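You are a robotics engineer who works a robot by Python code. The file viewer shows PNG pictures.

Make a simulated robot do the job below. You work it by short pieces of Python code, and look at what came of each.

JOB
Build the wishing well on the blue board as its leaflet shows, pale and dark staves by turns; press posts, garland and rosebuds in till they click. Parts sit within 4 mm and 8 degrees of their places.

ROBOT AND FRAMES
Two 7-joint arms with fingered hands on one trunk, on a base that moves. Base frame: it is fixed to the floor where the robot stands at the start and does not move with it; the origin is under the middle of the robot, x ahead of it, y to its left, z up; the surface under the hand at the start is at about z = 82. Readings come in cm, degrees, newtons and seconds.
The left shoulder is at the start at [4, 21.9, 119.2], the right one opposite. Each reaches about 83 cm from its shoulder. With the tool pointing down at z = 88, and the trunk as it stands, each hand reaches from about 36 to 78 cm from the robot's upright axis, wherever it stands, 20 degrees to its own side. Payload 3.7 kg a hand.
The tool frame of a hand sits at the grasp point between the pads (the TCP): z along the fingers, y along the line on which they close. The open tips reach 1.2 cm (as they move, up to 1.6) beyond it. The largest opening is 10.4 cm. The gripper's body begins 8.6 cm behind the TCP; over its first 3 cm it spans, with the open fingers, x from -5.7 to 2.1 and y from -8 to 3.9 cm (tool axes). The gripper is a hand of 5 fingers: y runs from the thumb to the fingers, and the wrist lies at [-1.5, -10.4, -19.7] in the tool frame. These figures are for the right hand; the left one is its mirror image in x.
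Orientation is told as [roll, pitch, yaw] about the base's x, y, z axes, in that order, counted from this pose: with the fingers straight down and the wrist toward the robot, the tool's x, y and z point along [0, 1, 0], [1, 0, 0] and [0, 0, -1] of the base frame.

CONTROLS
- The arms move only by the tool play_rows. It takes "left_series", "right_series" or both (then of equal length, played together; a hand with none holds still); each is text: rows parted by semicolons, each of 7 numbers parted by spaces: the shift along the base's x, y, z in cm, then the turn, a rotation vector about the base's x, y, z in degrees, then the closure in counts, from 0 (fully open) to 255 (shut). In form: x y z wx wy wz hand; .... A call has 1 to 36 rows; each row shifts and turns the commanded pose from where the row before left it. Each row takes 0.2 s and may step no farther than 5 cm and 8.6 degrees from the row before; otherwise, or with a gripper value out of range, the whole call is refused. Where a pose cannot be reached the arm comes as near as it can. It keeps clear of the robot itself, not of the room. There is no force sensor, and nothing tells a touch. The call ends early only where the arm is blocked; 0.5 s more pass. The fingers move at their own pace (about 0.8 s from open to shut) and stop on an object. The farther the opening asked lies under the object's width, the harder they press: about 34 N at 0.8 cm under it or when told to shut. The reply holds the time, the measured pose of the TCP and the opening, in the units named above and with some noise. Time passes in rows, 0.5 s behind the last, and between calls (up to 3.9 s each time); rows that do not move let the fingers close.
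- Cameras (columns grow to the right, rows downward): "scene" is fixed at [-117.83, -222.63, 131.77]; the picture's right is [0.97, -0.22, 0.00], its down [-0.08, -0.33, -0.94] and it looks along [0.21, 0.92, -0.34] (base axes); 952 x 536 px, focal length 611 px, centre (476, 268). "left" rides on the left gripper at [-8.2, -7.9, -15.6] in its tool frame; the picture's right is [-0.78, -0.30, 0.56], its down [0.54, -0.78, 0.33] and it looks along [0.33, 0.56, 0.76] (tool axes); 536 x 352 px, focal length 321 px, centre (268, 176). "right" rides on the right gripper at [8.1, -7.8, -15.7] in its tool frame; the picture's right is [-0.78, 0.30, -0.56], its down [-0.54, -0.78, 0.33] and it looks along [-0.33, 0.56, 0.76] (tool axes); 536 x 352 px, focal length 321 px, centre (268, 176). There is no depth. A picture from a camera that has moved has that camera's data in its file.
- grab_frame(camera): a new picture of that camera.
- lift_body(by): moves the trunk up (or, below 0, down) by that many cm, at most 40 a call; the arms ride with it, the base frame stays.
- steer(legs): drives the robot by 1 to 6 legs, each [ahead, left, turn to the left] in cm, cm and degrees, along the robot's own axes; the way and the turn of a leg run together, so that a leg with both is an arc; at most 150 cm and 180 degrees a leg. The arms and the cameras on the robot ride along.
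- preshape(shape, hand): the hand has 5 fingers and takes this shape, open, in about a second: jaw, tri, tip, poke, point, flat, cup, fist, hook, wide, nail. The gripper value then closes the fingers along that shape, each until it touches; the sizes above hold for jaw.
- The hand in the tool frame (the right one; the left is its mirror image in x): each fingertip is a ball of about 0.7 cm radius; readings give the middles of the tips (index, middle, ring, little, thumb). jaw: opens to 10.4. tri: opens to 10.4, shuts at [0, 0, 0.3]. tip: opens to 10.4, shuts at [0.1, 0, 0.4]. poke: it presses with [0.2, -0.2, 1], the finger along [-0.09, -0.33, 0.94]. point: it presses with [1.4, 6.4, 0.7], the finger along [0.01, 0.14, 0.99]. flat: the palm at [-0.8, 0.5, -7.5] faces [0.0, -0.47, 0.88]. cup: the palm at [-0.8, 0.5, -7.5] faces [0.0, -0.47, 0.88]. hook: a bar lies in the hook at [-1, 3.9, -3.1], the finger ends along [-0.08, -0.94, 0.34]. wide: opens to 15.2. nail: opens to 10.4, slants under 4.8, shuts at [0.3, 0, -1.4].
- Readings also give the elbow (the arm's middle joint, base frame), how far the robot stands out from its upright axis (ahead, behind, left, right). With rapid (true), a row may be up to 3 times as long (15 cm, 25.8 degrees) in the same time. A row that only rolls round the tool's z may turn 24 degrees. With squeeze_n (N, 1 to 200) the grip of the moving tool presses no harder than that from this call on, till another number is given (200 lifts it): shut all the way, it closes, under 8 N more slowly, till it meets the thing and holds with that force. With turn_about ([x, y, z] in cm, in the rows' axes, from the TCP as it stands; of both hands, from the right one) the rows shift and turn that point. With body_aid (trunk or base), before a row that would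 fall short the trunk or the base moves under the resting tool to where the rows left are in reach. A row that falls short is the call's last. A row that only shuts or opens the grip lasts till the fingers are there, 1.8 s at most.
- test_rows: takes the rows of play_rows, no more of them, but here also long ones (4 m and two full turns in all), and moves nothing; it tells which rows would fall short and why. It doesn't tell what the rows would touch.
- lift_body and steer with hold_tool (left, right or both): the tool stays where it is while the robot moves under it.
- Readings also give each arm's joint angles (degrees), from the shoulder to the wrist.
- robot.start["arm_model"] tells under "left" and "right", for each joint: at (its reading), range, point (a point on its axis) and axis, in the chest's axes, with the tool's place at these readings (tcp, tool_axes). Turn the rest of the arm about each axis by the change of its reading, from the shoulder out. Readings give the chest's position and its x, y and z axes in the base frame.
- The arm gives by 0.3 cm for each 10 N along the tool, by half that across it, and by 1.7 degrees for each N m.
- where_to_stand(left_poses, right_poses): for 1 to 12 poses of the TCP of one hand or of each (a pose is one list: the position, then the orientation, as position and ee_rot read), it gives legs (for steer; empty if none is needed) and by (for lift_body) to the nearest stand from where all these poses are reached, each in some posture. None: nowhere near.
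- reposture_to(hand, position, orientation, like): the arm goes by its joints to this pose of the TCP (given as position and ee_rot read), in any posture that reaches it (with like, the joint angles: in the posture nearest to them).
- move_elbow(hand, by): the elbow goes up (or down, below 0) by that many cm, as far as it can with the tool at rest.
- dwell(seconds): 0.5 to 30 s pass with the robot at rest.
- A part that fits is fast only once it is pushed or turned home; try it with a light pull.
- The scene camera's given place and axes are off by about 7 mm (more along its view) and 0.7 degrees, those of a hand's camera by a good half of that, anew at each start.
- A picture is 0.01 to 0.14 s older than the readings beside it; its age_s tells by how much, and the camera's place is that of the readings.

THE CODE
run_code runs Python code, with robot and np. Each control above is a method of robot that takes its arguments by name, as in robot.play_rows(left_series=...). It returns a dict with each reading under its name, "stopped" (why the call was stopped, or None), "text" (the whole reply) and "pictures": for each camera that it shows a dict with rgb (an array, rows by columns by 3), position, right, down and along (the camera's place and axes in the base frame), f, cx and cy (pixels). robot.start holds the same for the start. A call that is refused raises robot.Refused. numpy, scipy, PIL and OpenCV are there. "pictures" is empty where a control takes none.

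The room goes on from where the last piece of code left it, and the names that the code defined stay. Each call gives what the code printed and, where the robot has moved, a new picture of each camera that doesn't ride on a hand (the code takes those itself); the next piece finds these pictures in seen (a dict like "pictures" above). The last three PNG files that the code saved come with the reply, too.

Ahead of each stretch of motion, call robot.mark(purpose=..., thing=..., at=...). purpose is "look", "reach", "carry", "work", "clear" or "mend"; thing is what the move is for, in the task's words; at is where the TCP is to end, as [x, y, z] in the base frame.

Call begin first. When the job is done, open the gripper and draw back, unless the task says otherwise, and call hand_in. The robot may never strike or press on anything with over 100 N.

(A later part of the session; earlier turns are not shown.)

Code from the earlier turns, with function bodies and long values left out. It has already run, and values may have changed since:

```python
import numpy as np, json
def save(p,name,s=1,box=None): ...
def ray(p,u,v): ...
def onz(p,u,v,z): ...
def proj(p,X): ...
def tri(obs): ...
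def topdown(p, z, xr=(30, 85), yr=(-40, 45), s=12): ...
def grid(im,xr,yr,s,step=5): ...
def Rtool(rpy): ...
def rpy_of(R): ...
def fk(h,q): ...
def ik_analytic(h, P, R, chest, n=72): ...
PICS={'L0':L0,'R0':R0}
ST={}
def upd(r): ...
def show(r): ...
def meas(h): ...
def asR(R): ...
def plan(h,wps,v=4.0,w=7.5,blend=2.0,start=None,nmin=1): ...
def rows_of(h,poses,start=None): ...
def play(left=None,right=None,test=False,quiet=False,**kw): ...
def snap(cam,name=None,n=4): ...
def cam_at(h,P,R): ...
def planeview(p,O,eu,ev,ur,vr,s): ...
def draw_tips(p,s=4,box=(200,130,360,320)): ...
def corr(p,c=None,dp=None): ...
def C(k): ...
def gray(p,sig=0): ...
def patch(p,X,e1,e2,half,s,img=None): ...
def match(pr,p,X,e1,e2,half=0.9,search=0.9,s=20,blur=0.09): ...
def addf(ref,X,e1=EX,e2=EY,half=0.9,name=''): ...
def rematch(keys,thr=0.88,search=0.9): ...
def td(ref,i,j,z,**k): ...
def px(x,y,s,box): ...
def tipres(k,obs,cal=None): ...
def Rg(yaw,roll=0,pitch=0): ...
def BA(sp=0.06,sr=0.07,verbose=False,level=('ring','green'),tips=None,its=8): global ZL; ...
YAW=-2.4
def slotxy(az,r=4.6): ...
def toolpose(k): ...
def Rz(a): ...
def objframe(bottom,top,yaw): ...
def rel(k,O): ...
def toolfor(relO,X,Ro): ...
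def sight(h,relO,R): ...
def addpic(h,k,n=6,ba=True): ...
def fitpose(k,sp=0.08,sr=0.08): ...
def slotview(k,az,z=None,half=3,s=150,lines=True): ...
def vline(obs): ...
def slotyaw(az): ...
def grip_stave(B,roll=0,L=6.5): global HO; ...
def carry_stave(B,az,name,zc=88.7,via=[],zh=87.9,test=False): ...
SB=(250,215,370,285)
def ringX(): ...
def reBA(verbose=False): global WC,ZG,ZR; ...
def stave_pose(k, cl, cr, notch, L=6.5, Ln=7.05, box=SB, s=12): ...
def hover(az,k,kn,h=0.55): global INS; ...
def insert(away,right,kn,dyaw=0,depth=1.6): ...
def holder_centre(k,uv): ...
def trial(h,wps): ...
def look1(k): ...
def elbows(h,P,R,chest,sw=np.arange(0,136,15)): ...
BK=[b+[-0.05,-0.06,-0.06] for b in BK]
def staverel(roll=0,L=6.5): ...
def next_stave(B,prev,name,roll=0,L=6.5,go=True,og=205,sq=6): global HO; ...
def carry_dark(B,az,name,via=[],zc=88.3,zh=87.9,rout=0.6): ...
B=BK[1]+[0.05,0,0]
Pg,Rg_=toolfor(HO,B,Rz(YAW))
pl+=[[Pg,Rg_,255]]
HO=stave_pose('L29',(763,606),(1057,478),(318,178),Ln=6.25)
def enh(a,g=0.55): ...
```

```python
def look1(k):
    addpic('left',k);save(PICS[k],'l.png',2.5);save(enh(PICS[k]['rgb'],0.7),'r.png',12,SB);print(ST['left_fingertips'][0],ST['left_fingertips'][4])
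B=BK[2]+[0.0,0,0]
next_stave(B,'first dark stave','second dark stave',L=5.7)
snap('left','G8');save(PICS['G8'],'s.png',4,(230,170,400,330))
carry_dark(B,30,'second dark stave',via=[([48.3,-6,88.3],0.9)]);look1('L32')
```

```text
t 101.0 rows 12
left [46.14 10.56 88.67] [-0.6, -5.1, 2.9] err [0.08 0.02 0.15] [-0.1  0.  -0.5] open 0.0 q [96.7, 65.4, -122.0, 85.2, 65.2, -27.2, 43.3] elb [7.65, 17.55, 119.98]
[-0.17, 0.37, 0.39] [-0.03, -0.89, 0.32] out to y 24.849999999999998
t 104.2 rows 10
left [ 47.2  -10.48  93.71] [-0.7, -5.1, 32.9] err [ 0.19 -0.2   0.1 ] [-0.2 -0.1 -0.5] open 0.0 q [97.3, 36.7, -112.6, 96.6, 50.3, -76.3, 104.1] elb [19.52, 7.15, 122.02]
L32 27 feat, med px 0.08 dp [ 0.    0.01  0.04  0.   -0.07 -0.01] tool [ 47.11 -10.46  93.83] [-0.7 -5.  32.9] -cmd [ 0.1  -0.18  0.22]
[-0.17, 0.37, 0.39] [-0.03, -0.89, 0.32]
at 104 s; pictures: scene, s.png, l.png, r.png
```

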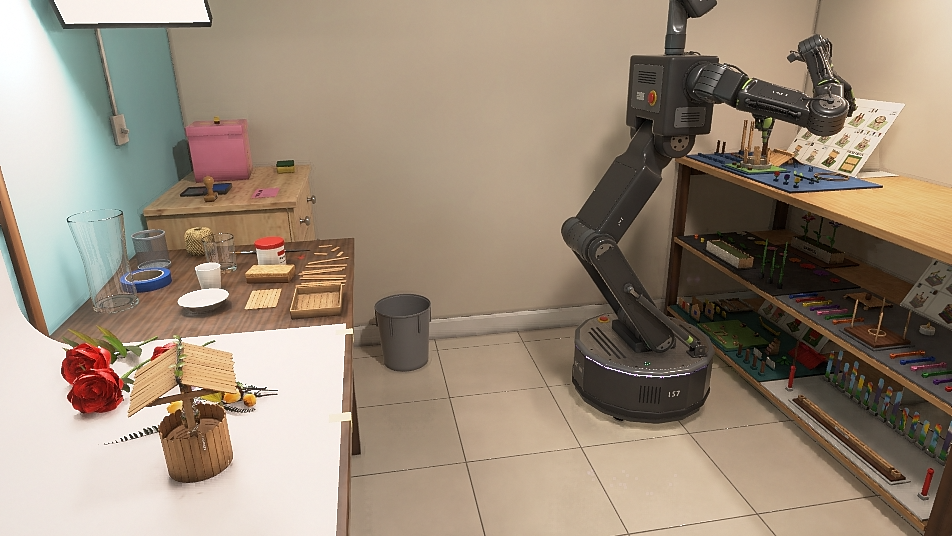

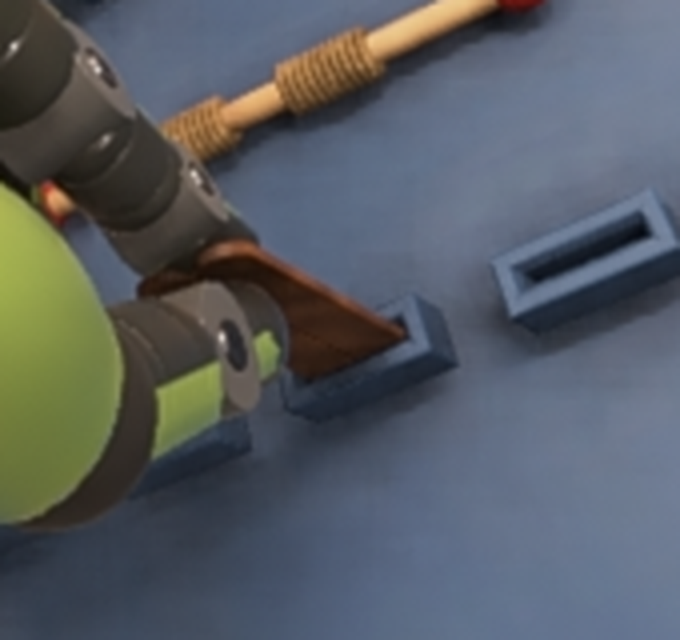

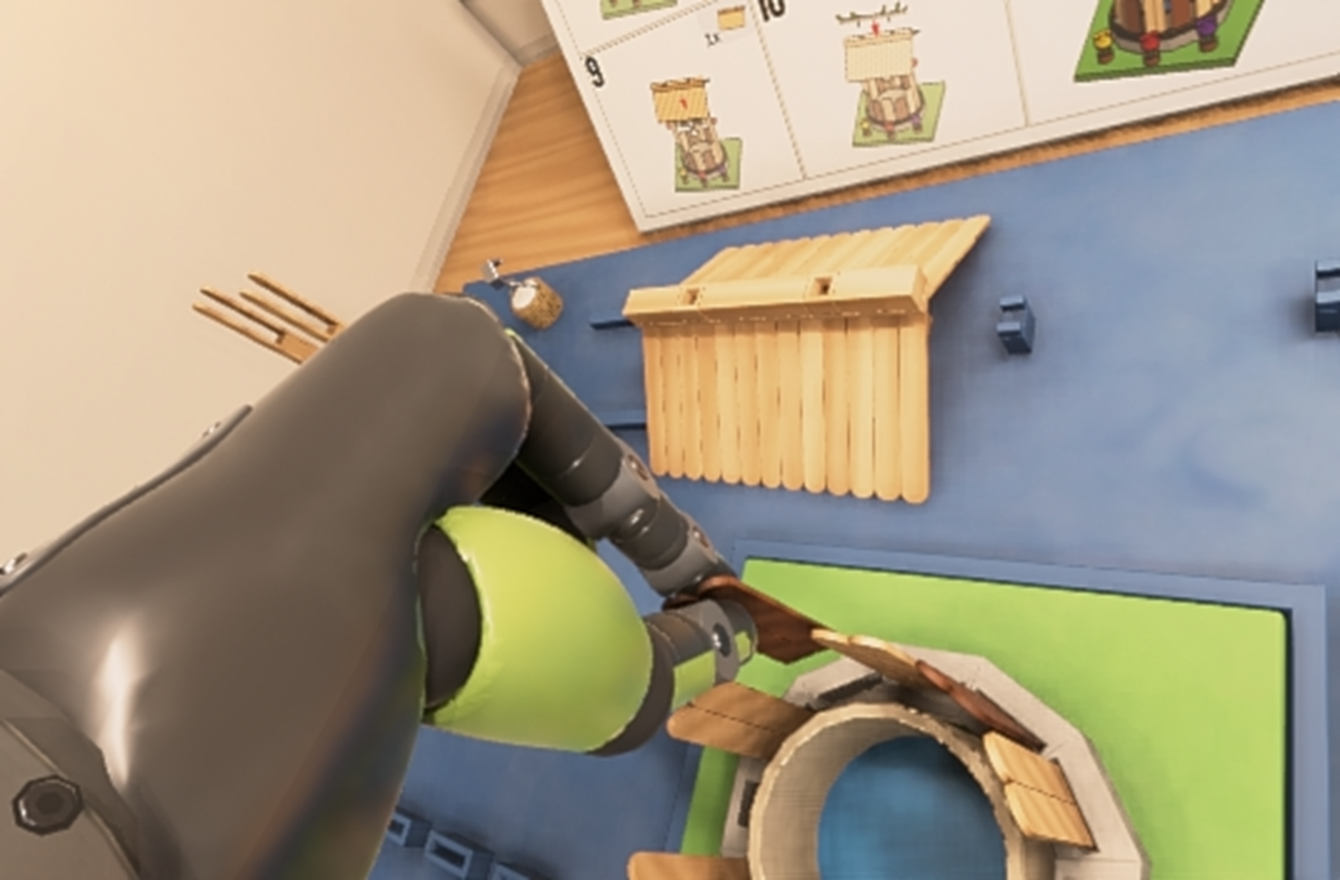

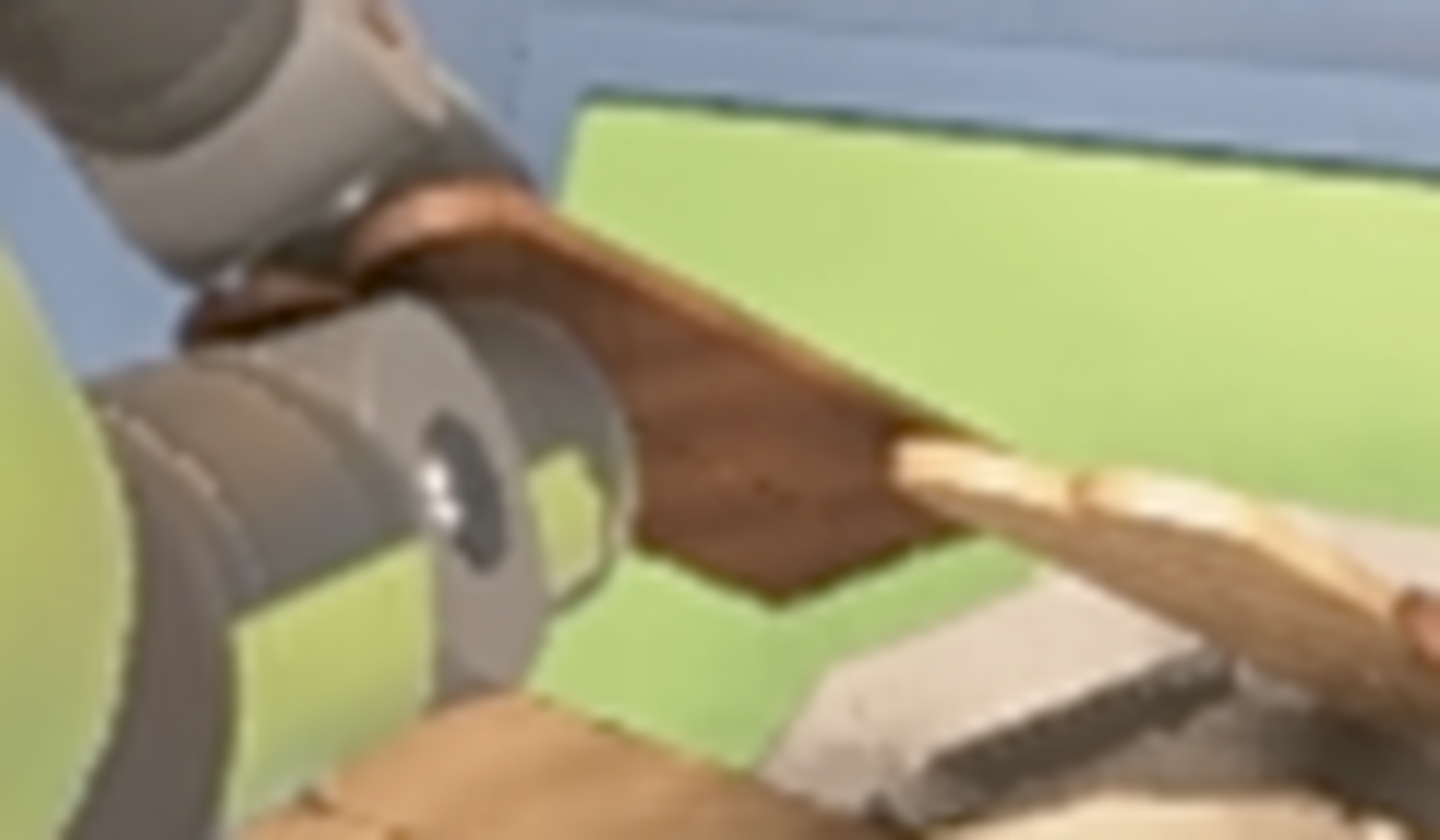

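```python
HO=stave_pose('L32',(778,609),(1075,500),(350,258),Ln=6.25)
hover(30,'L32','L33',h=0.65)
save(enh(slotview('L33',30)),'l.png');save(enh(PICS['L33']['rgb']),'r.png',12,SB)
```

```text
foot [ 47.06 -10.77  88.12] w 1.96 yaw 25.4 lean(n,e) -0.8 -0.8 rel [-0.16 -0.69  5.67] top rel [-0.32 -0.25 -0.56]
t 105.1 rows 2
left [ 46.29 -10.48  91.53] [-1.4, -4.2, 35.1] err [-0.03 -0.11  0.05] [-0.2 -0.  -0.6] open 0.0 q [96.4, 36.3, -114.6, 97.2, 50.0, -76.0, 108.5] elb [19.63, 6.93, 121.15]
L33 20 feat, med px 0.11 dp [ 0.05 -0.02 -0.15  0.01  0.02 -0.06] tool [ 46.32 -10.44  91.47] [-1.4 -4.1 35. ] -cmd [-0.   -0.07 -0.02]
predicted correction: away 0.12 right 0.06, dz 0.24
at 105 s; pictures: scene, l.png, r.png
```

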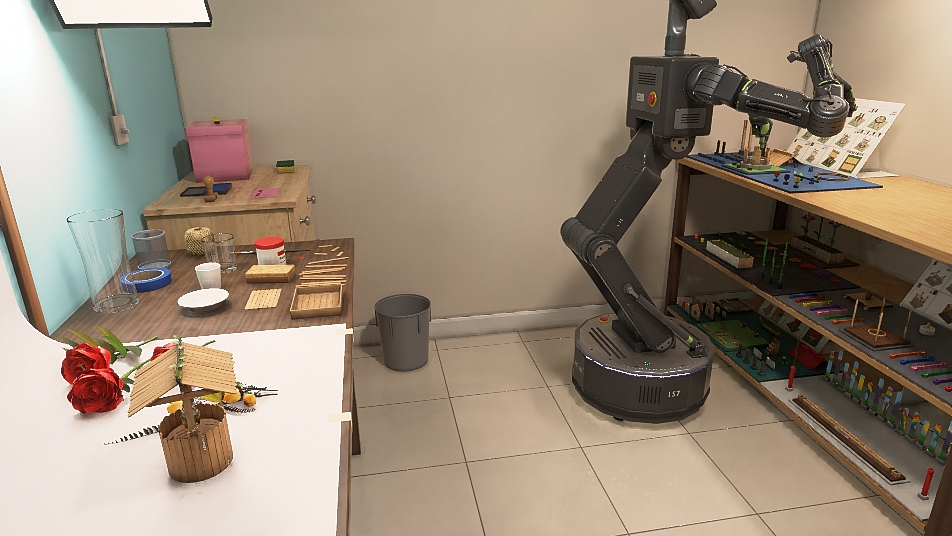

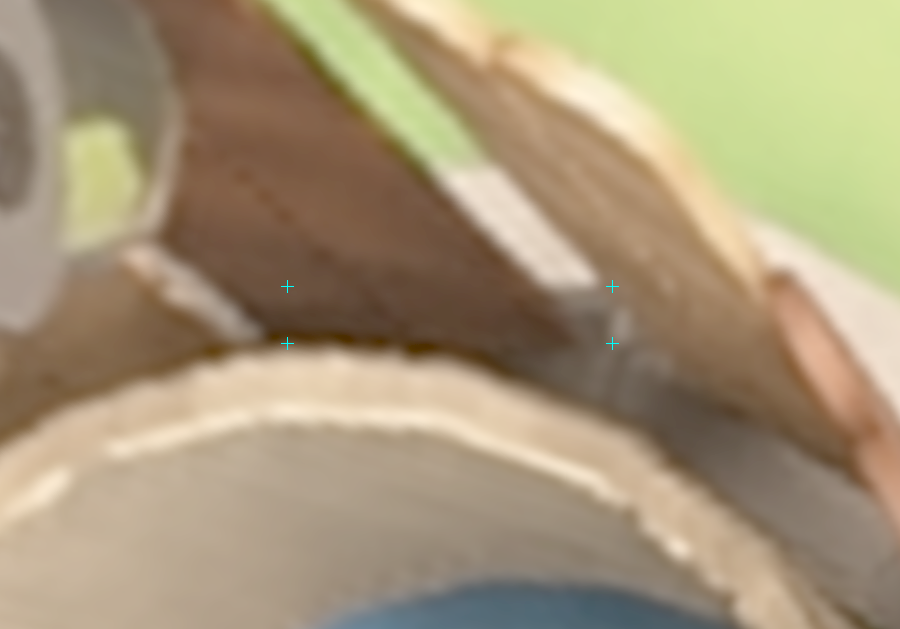

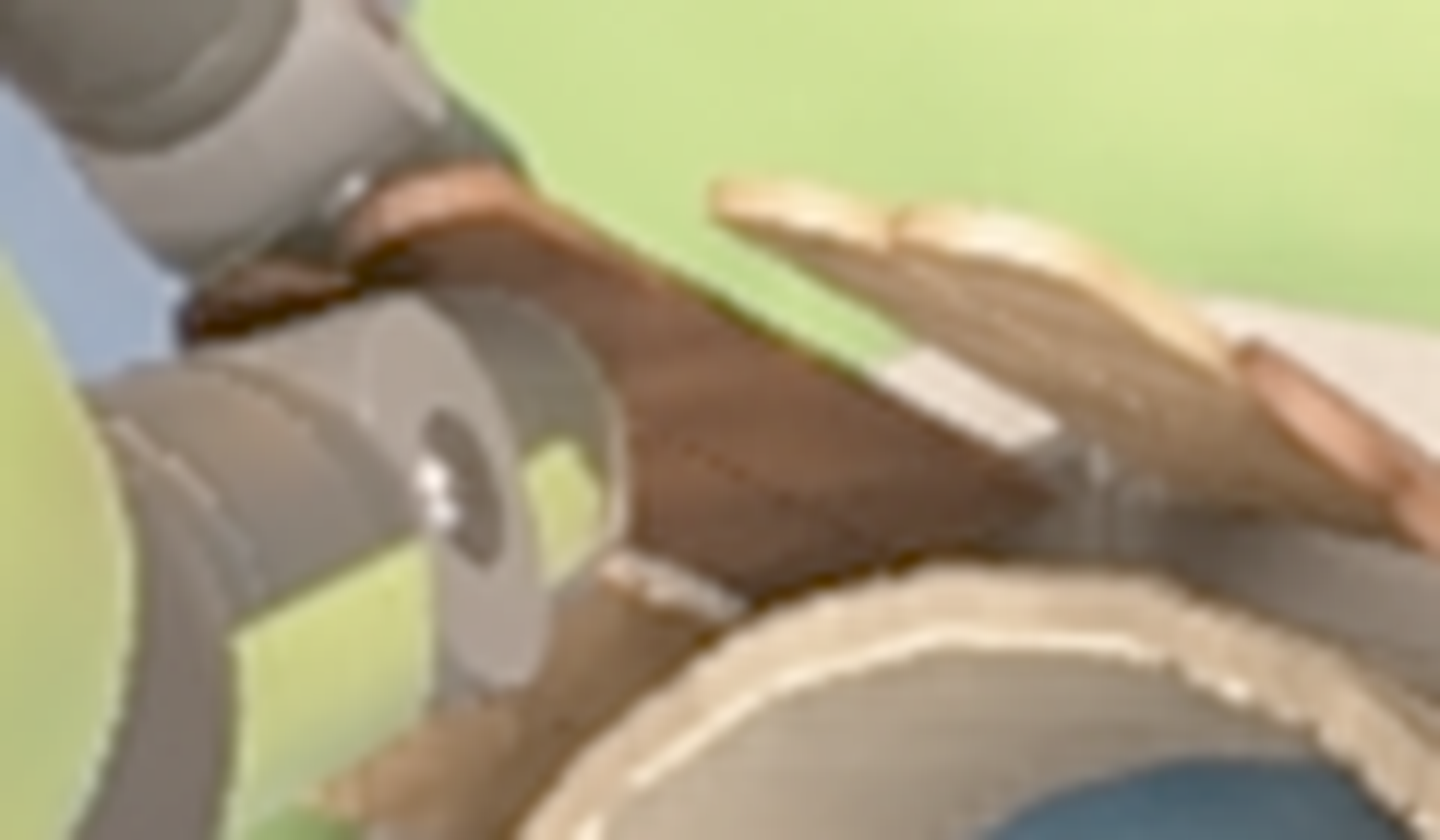

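```python
insert(0.11,0.09,'L34',depth=1.55)
save(enh(slotview('L34',30)),'l.png');save(enh(PICS['L34']['rgb']),'r.png',12,SB)
```

```text
t 106.3 rows 5
left [ 46.56 -10.23  89.65] [-1.3, -4.0, 35.0] err [ 0.05 -0.04  0.13] [-0.2  0.2 -0.7] open 0.0 q [94.1, 36.0, -114.9, 95.7, 48.1, -74.5, 109.1] elb [19.97, 6.77, 120.18]
L34 11 feat, med px 0.11 dp [ 0.12  0.11  0.04  0.03 -0.03 -0.  ] tool [ 46.55 -10.15  89.76] [-1.3 -4.2 34.9] -cmd [0.03 0.04 0.23]
[-0.17, 0.37, 0.39] [-0.03, -0.89, 0.32]
at 106 s; pictures: scene, l.png, r.png
```

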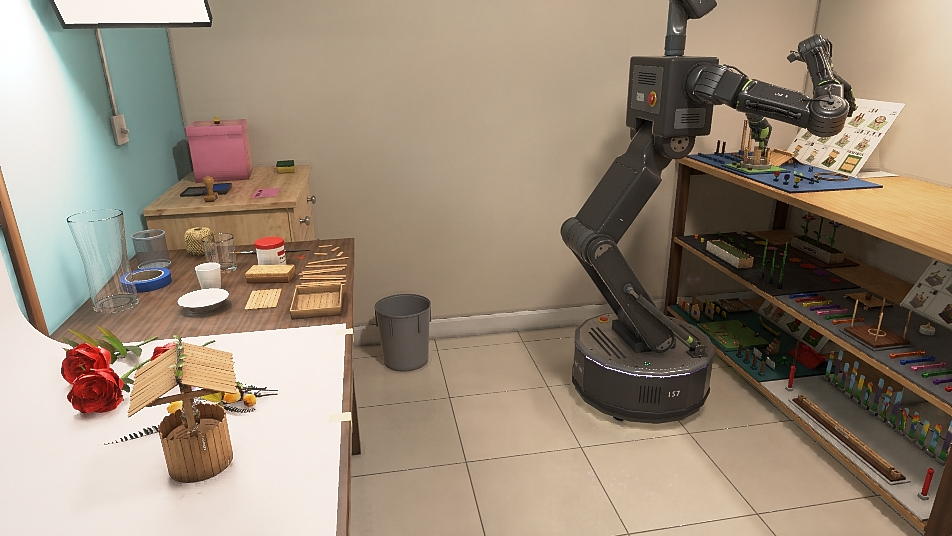

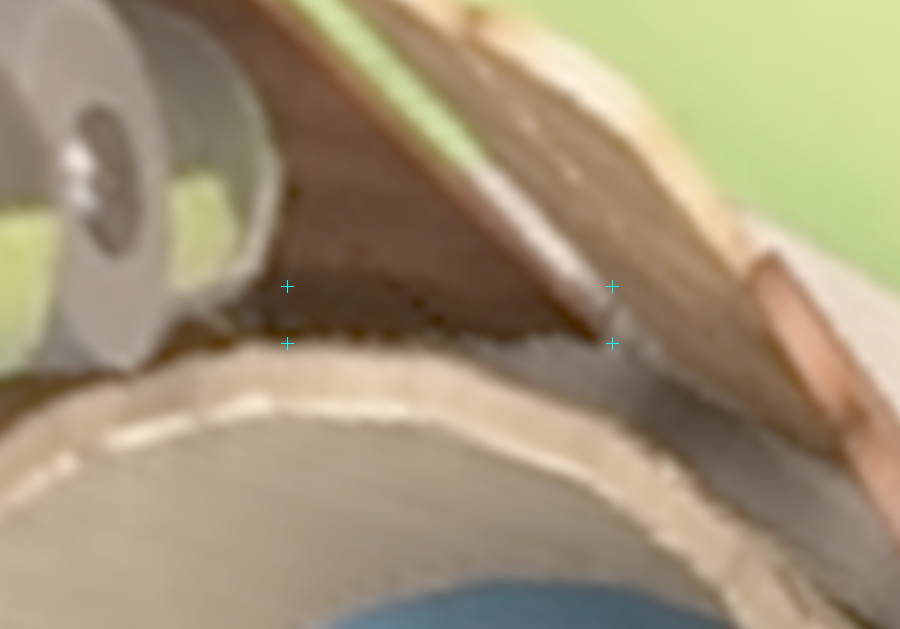

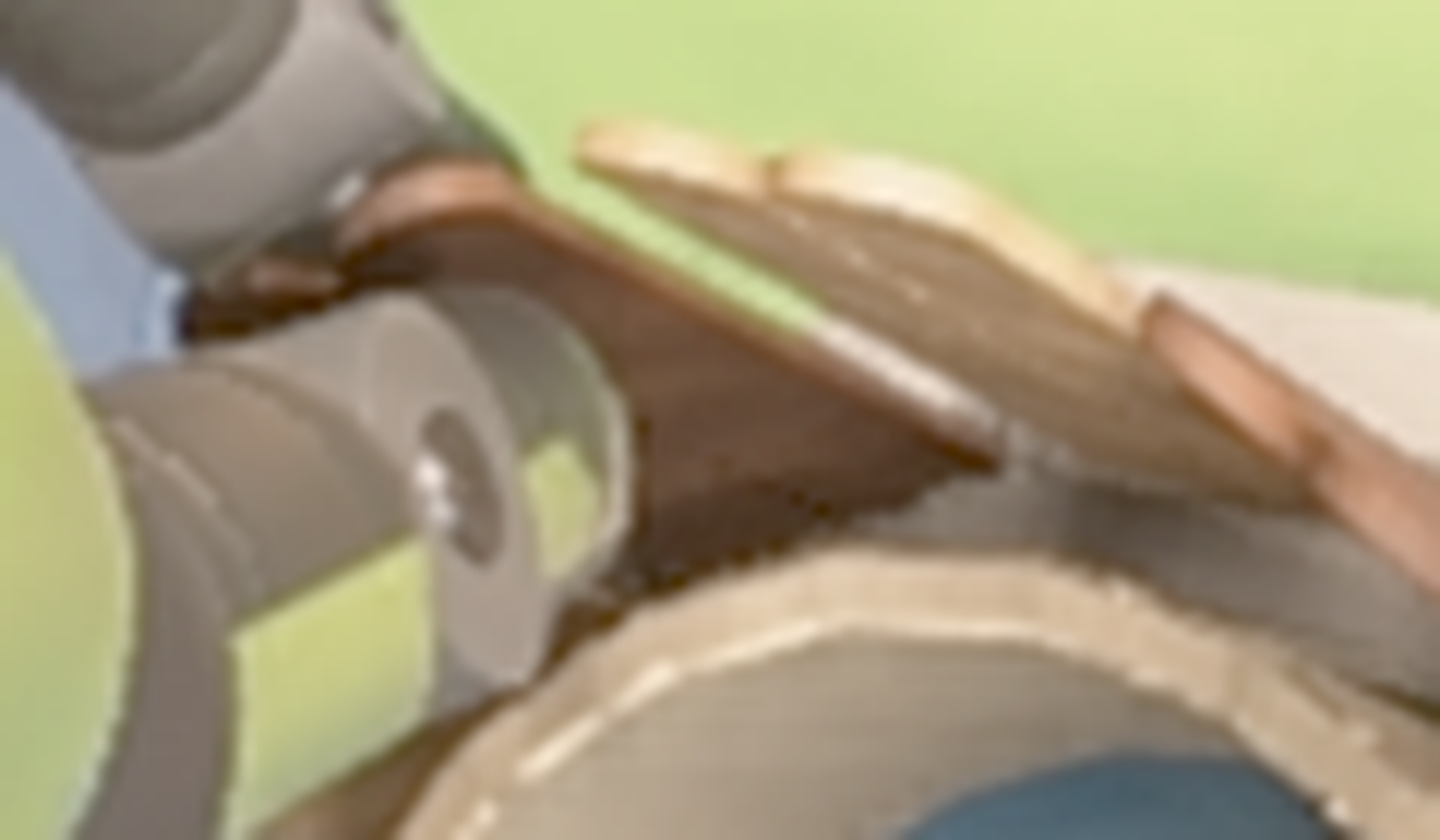

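```python
B=BK[3]
next_stave(B,'second dark stave','third dark stave',L=5.7)
snap('left','G9');save(PICS['G9'],'s.png',4,(230,170,400,330))
carry_dark(B,210,'third dark stave',via=[([35.6,-7.5,88.3],0.6),([35.3,-13.5,88.3],0.9)]);look1('L35')
```

```text
t 112.7 rows 12
left [46.35 14.86 88.74] [-0.9, -4.9, 2.8] err [0.11 0.02 0.22] [-0.4  0.2 -0.6] open 0.0 q [93.8, 66.9, -118.5, 77.3, 81.1, -25.4, 23.8] elb [7.37, 17.82, 119.38]
[-0.13, 0.57, 0.44] [0.01, -0.61, 0.31] out to y 25.150000000000002
t 116.5 rows 13
left [ 37.88 -15.21  93.54] [-0.5, -5.1, 32.9] err [ 0.09 -0.11 -0.07] [-0.   0.  -0.5] open 0.0 q [96.3, 36.3, -110.5, 116.6, 48.5, -91.2, 118.7] elb [19.95, 6.82, 121.14]
L35 14 feat, med px 0.22 dp [ 0.13  0.08 -0.03 -0.    0.05 -0.02] tool [ 37.85 -15.2   93.57] [-0.5 -5.  32.7] -cmd [ 0.06 -0.1  -0.04]
[-0.13, 0.57, 0.44] [0.01, -0.61, 0.31]
at 116 s; pictures: scene, s.png, l.png, r.png
```

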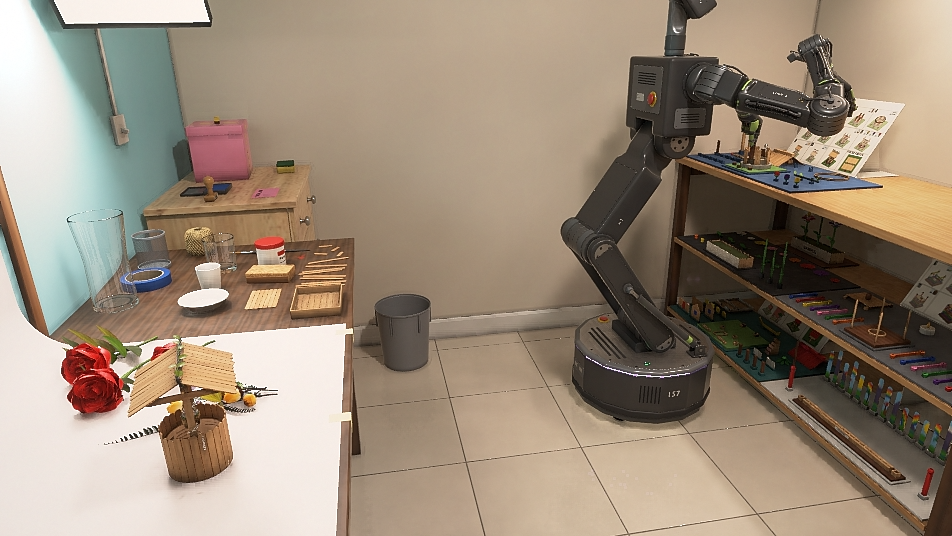

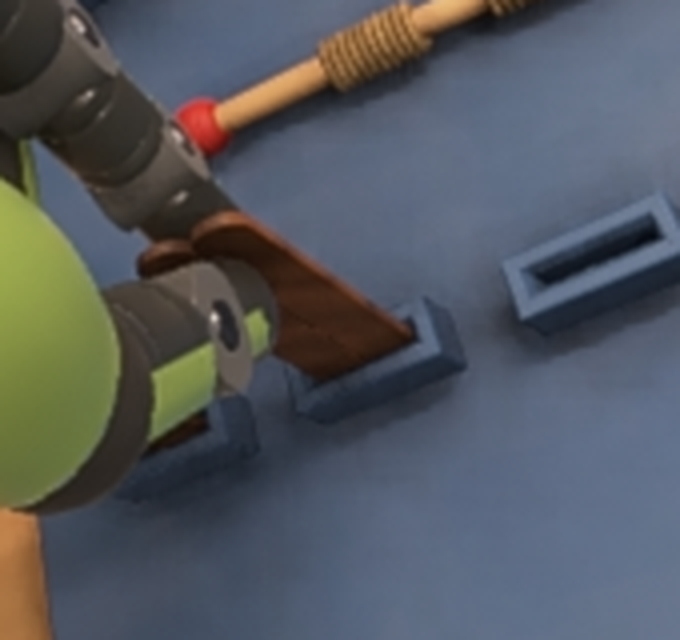

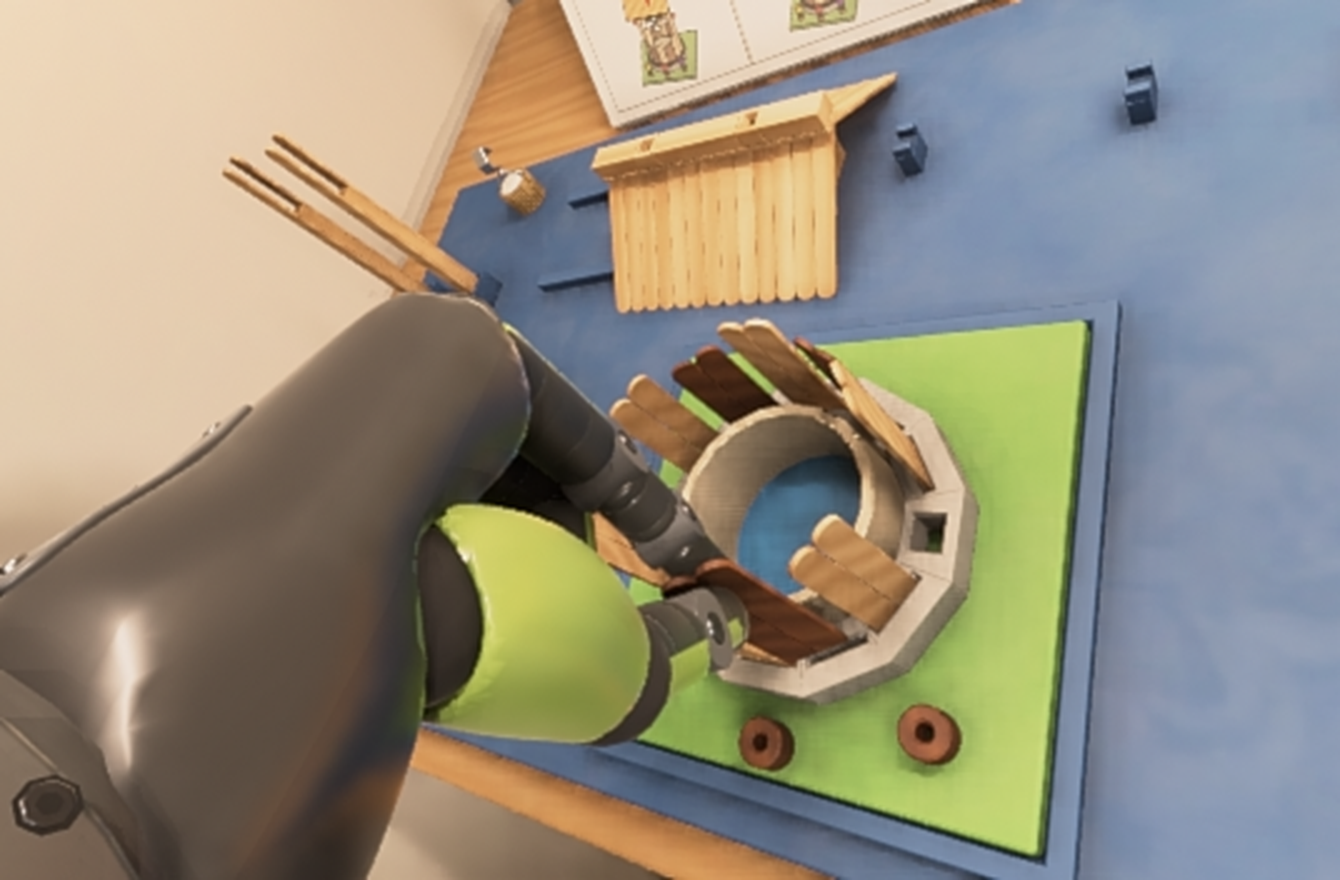

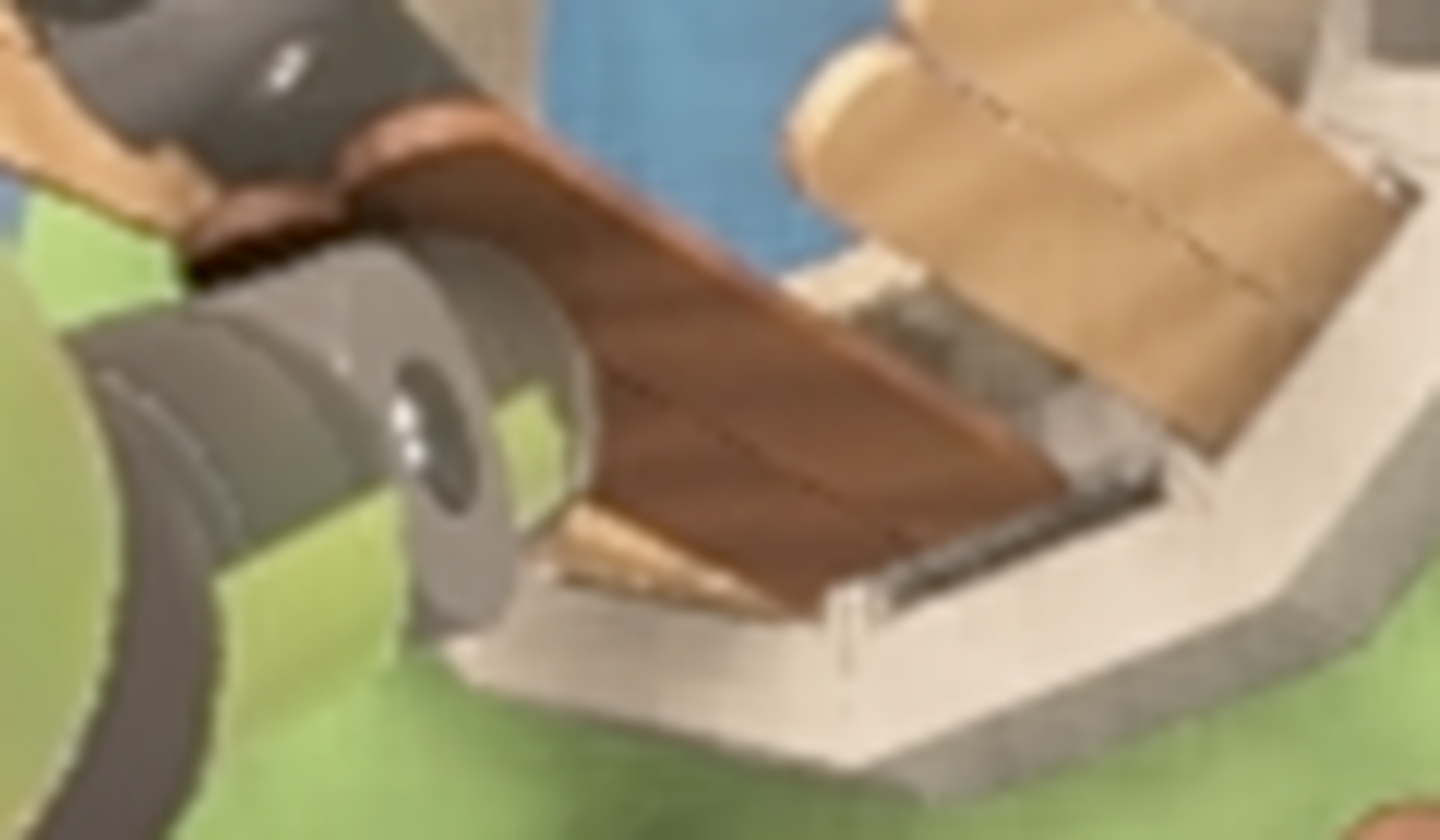

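```python
HO=stave_pose('L35',(790,607),(1080,488),(338,180),Ln=6.25)
hover(210,'L35','L36',h=0.65)
save(enh(slotview('L36',210),.7),'l.png');save(enh(PICS['L36']['rgb'],.7),'r.png',12,SB)
```

```text
foot [ 37.85 -15.53  87.86] w 1.94 yaw 27.1 lean(n,e) 2.7 -0.6 rel [-0.23 -0.68  5.67] top rel [-0.38  0.15 -0.53]
t 117.3 rows 2
left [ 37.98 -15.04  91.63] [-1.4, -7.8, 33.5] err [ 0.15 -0.15 -0.12] [ 0.  -0.1 -0.4] open 0.0 q [93.4, 35.6, -112.4, 116.7, 42.8, -91.7, 122.3] elb [19.66, 6.34, 119.96]
L36 13 feat, med px 0.31 dp [-0.03  0.05 -0.06  0.    0.11 -0.14] tool [ 37.93 -14.9   91.52] [-1.5 -7.6 33.3] -cmd [ 0.1  -0.01 -0.24]
predicted correction: away 0.01 right -0.01, dz 0.20
at 117 s; pictures: scene, l.png, r.png
```

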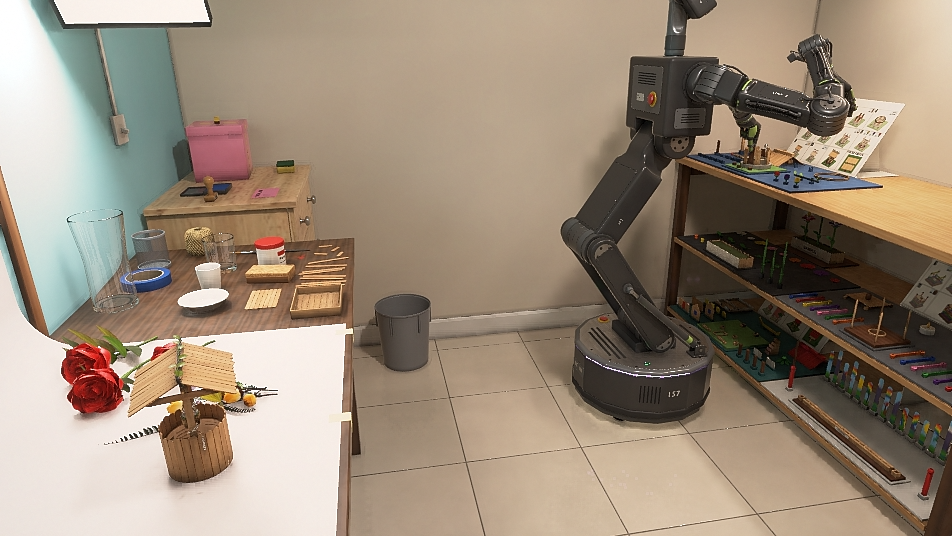

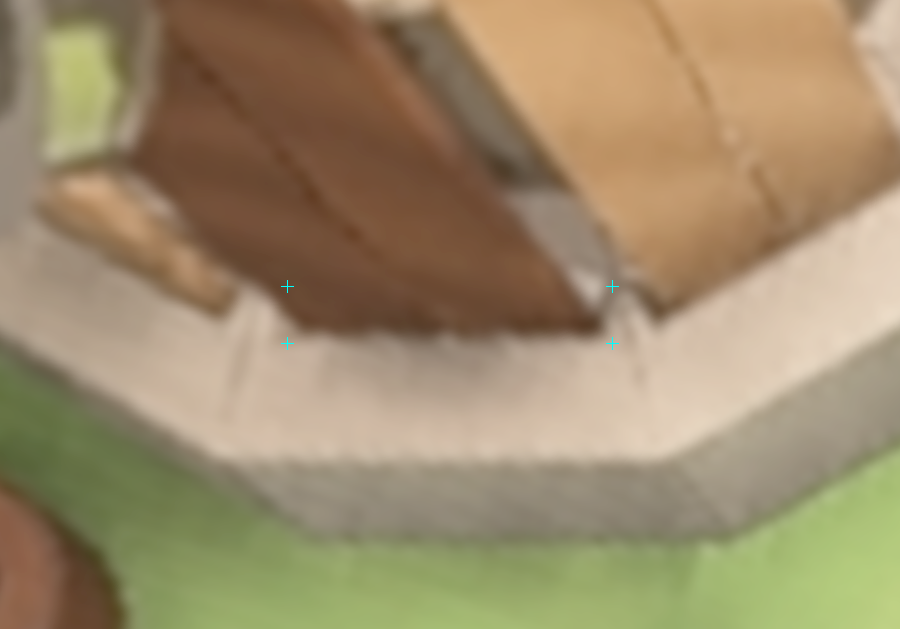

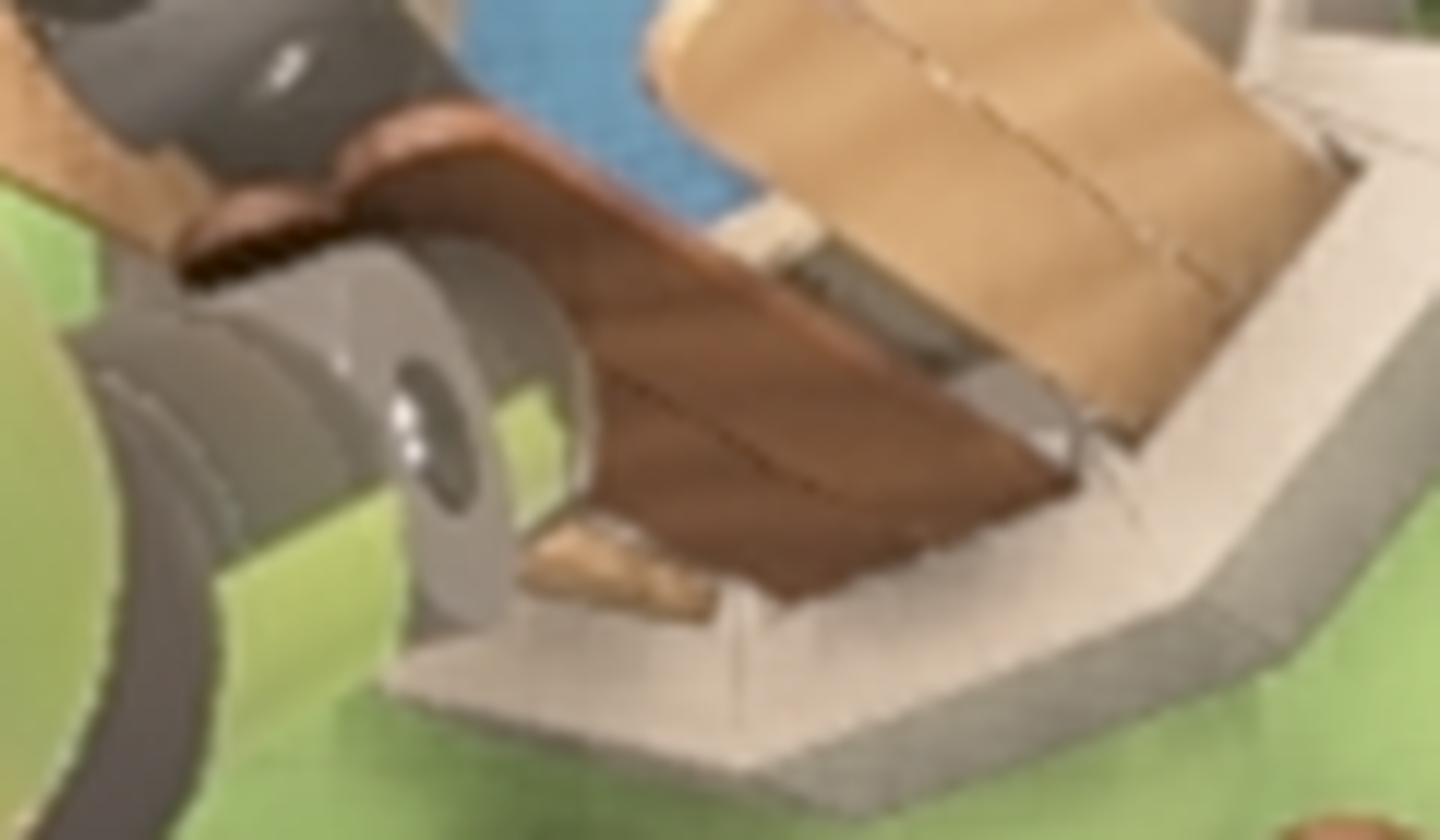

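```python
insert(0.07,-0.07,'L37',depth=1.6)
save(enh(slotview('L37',210),.7),'l.png');save(enh(PICS['L37']['rgb'],.7),'r.png',12,SB)
```

```text
t 118.6 rows 5
left [ 38.03 -14.6   89.76] [-1.5, -7.6, 33.5] err [ 0.07 -0.05  0.06] [-0.1  0.1 -0.5] open 0.0 q [91.0, 35.7, -113.3, 115.5, 40.3, -90.4, 122.9] elb [19.72, 6.66, 118.64]
L37 11 feat, med px 0.24 dp [ 0.04  0.16  0.08 -0.01 -0.01 -0.06] tool [ 38.1  -14.48  89.8 ] [-1.6 -7.7 33.4] -cmd [0.15 0.07 0.1 ]
[-0.13, 0.57, 0.44] [0.01, -0.61, 0.31]
at 119 s; pictures: scene, l.png, r.png
```

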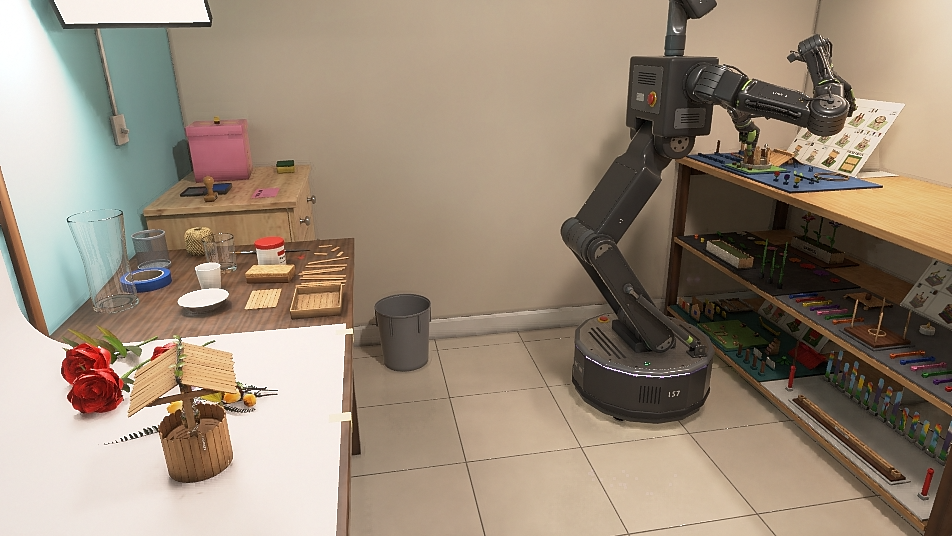

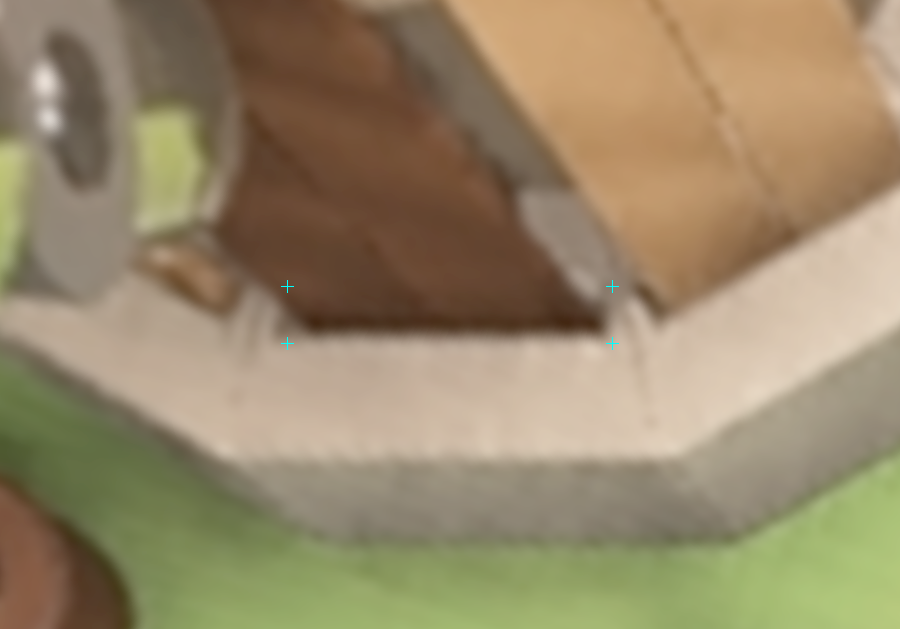

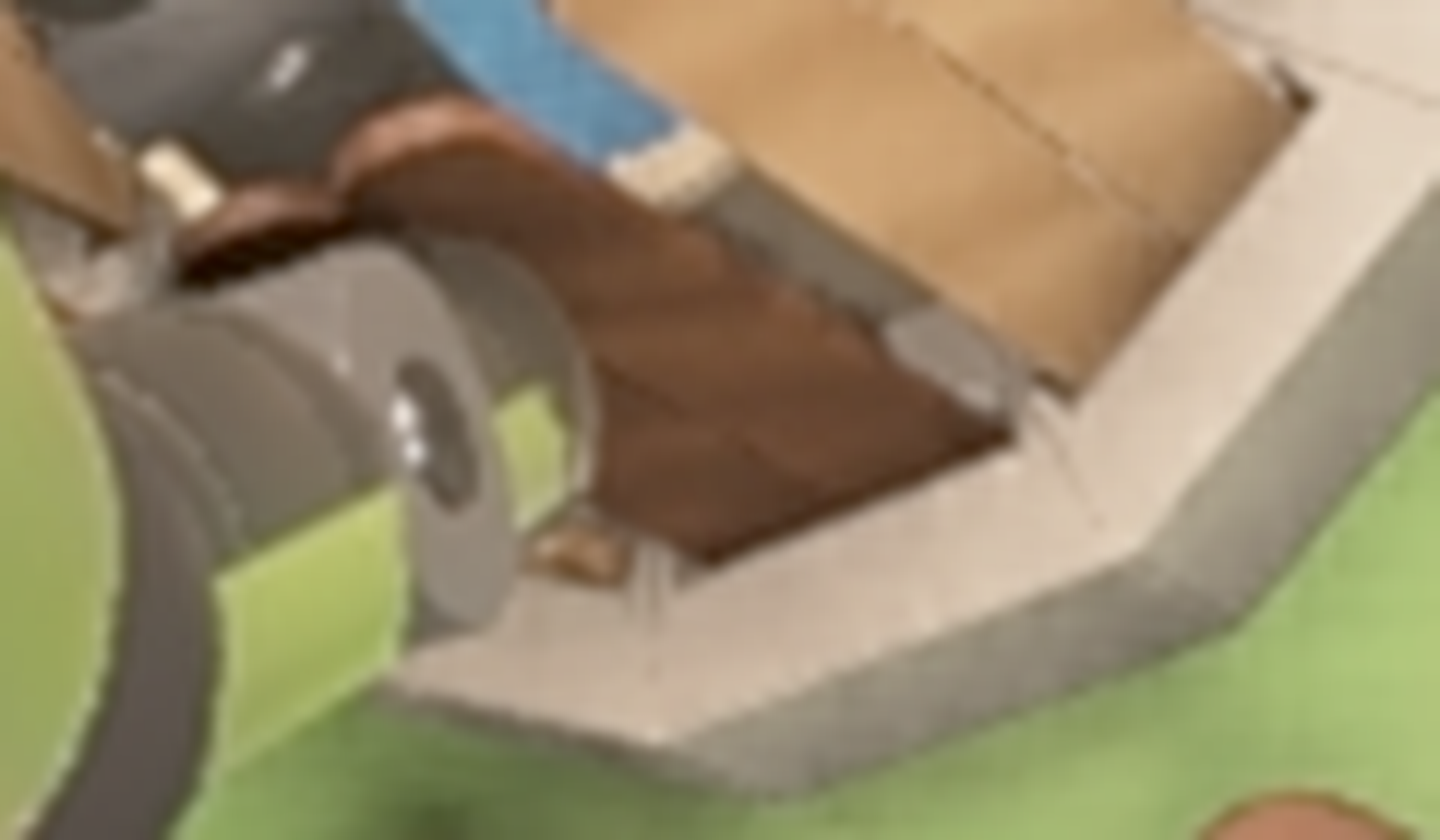

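```python
B=BK[4]
next_stave(B,'third dark stave','fourth dark stave',L=5.7)
snap('left','G10');save(PICS['G10'],'s.png',4,(230,170,400,330))
carry_dark(B,150,'fourth dark stave',via=[([37.0,-5,88.3],0.9)]);look1('L38')
```

```text
t 125.2 rows 15
left [46.55 18.89 88.84] [-0.9, -4.7, 3.1] err [ 0.13 -0.24  0.32] [-0.4  0.4 -0.3] open 0.0 q [93.0, 67.1, -118.2, 69.7, 96.8, -24.9, 6.4] elb [6.94, 18.0, 119.09]
[-0.22, 0.66, 0.41] [0.0, -0.48, 0.32] out to y 25.849999999999998
t 128.6 rows 12
left [38.04 -9.97 93.65] [-0.7, -4.8, -26.9] err [-0.02 -0.    0.04] [-0.   0.4 -0.3] open 0.0 q [102.6, 63.5, -118.8, 114.9, 61.0, -35.0, 40.7] elb [8.87, 17.13, 121.67]
L38 66 feat, med px 0.09 dp [-0.01  0.04  0.17  0.01 -0.01  0.04] tool [ 38.   -10.02  93.8 ] [ -0.8  -4.8 -27.1] -cmd [-0.07 -0.05  0.2 ]
[-0.11, 0.68, 0.43] [0.0, -0.48, 0.32]
at 129 s; pictures: scene, s.png, l.png, r.png
```

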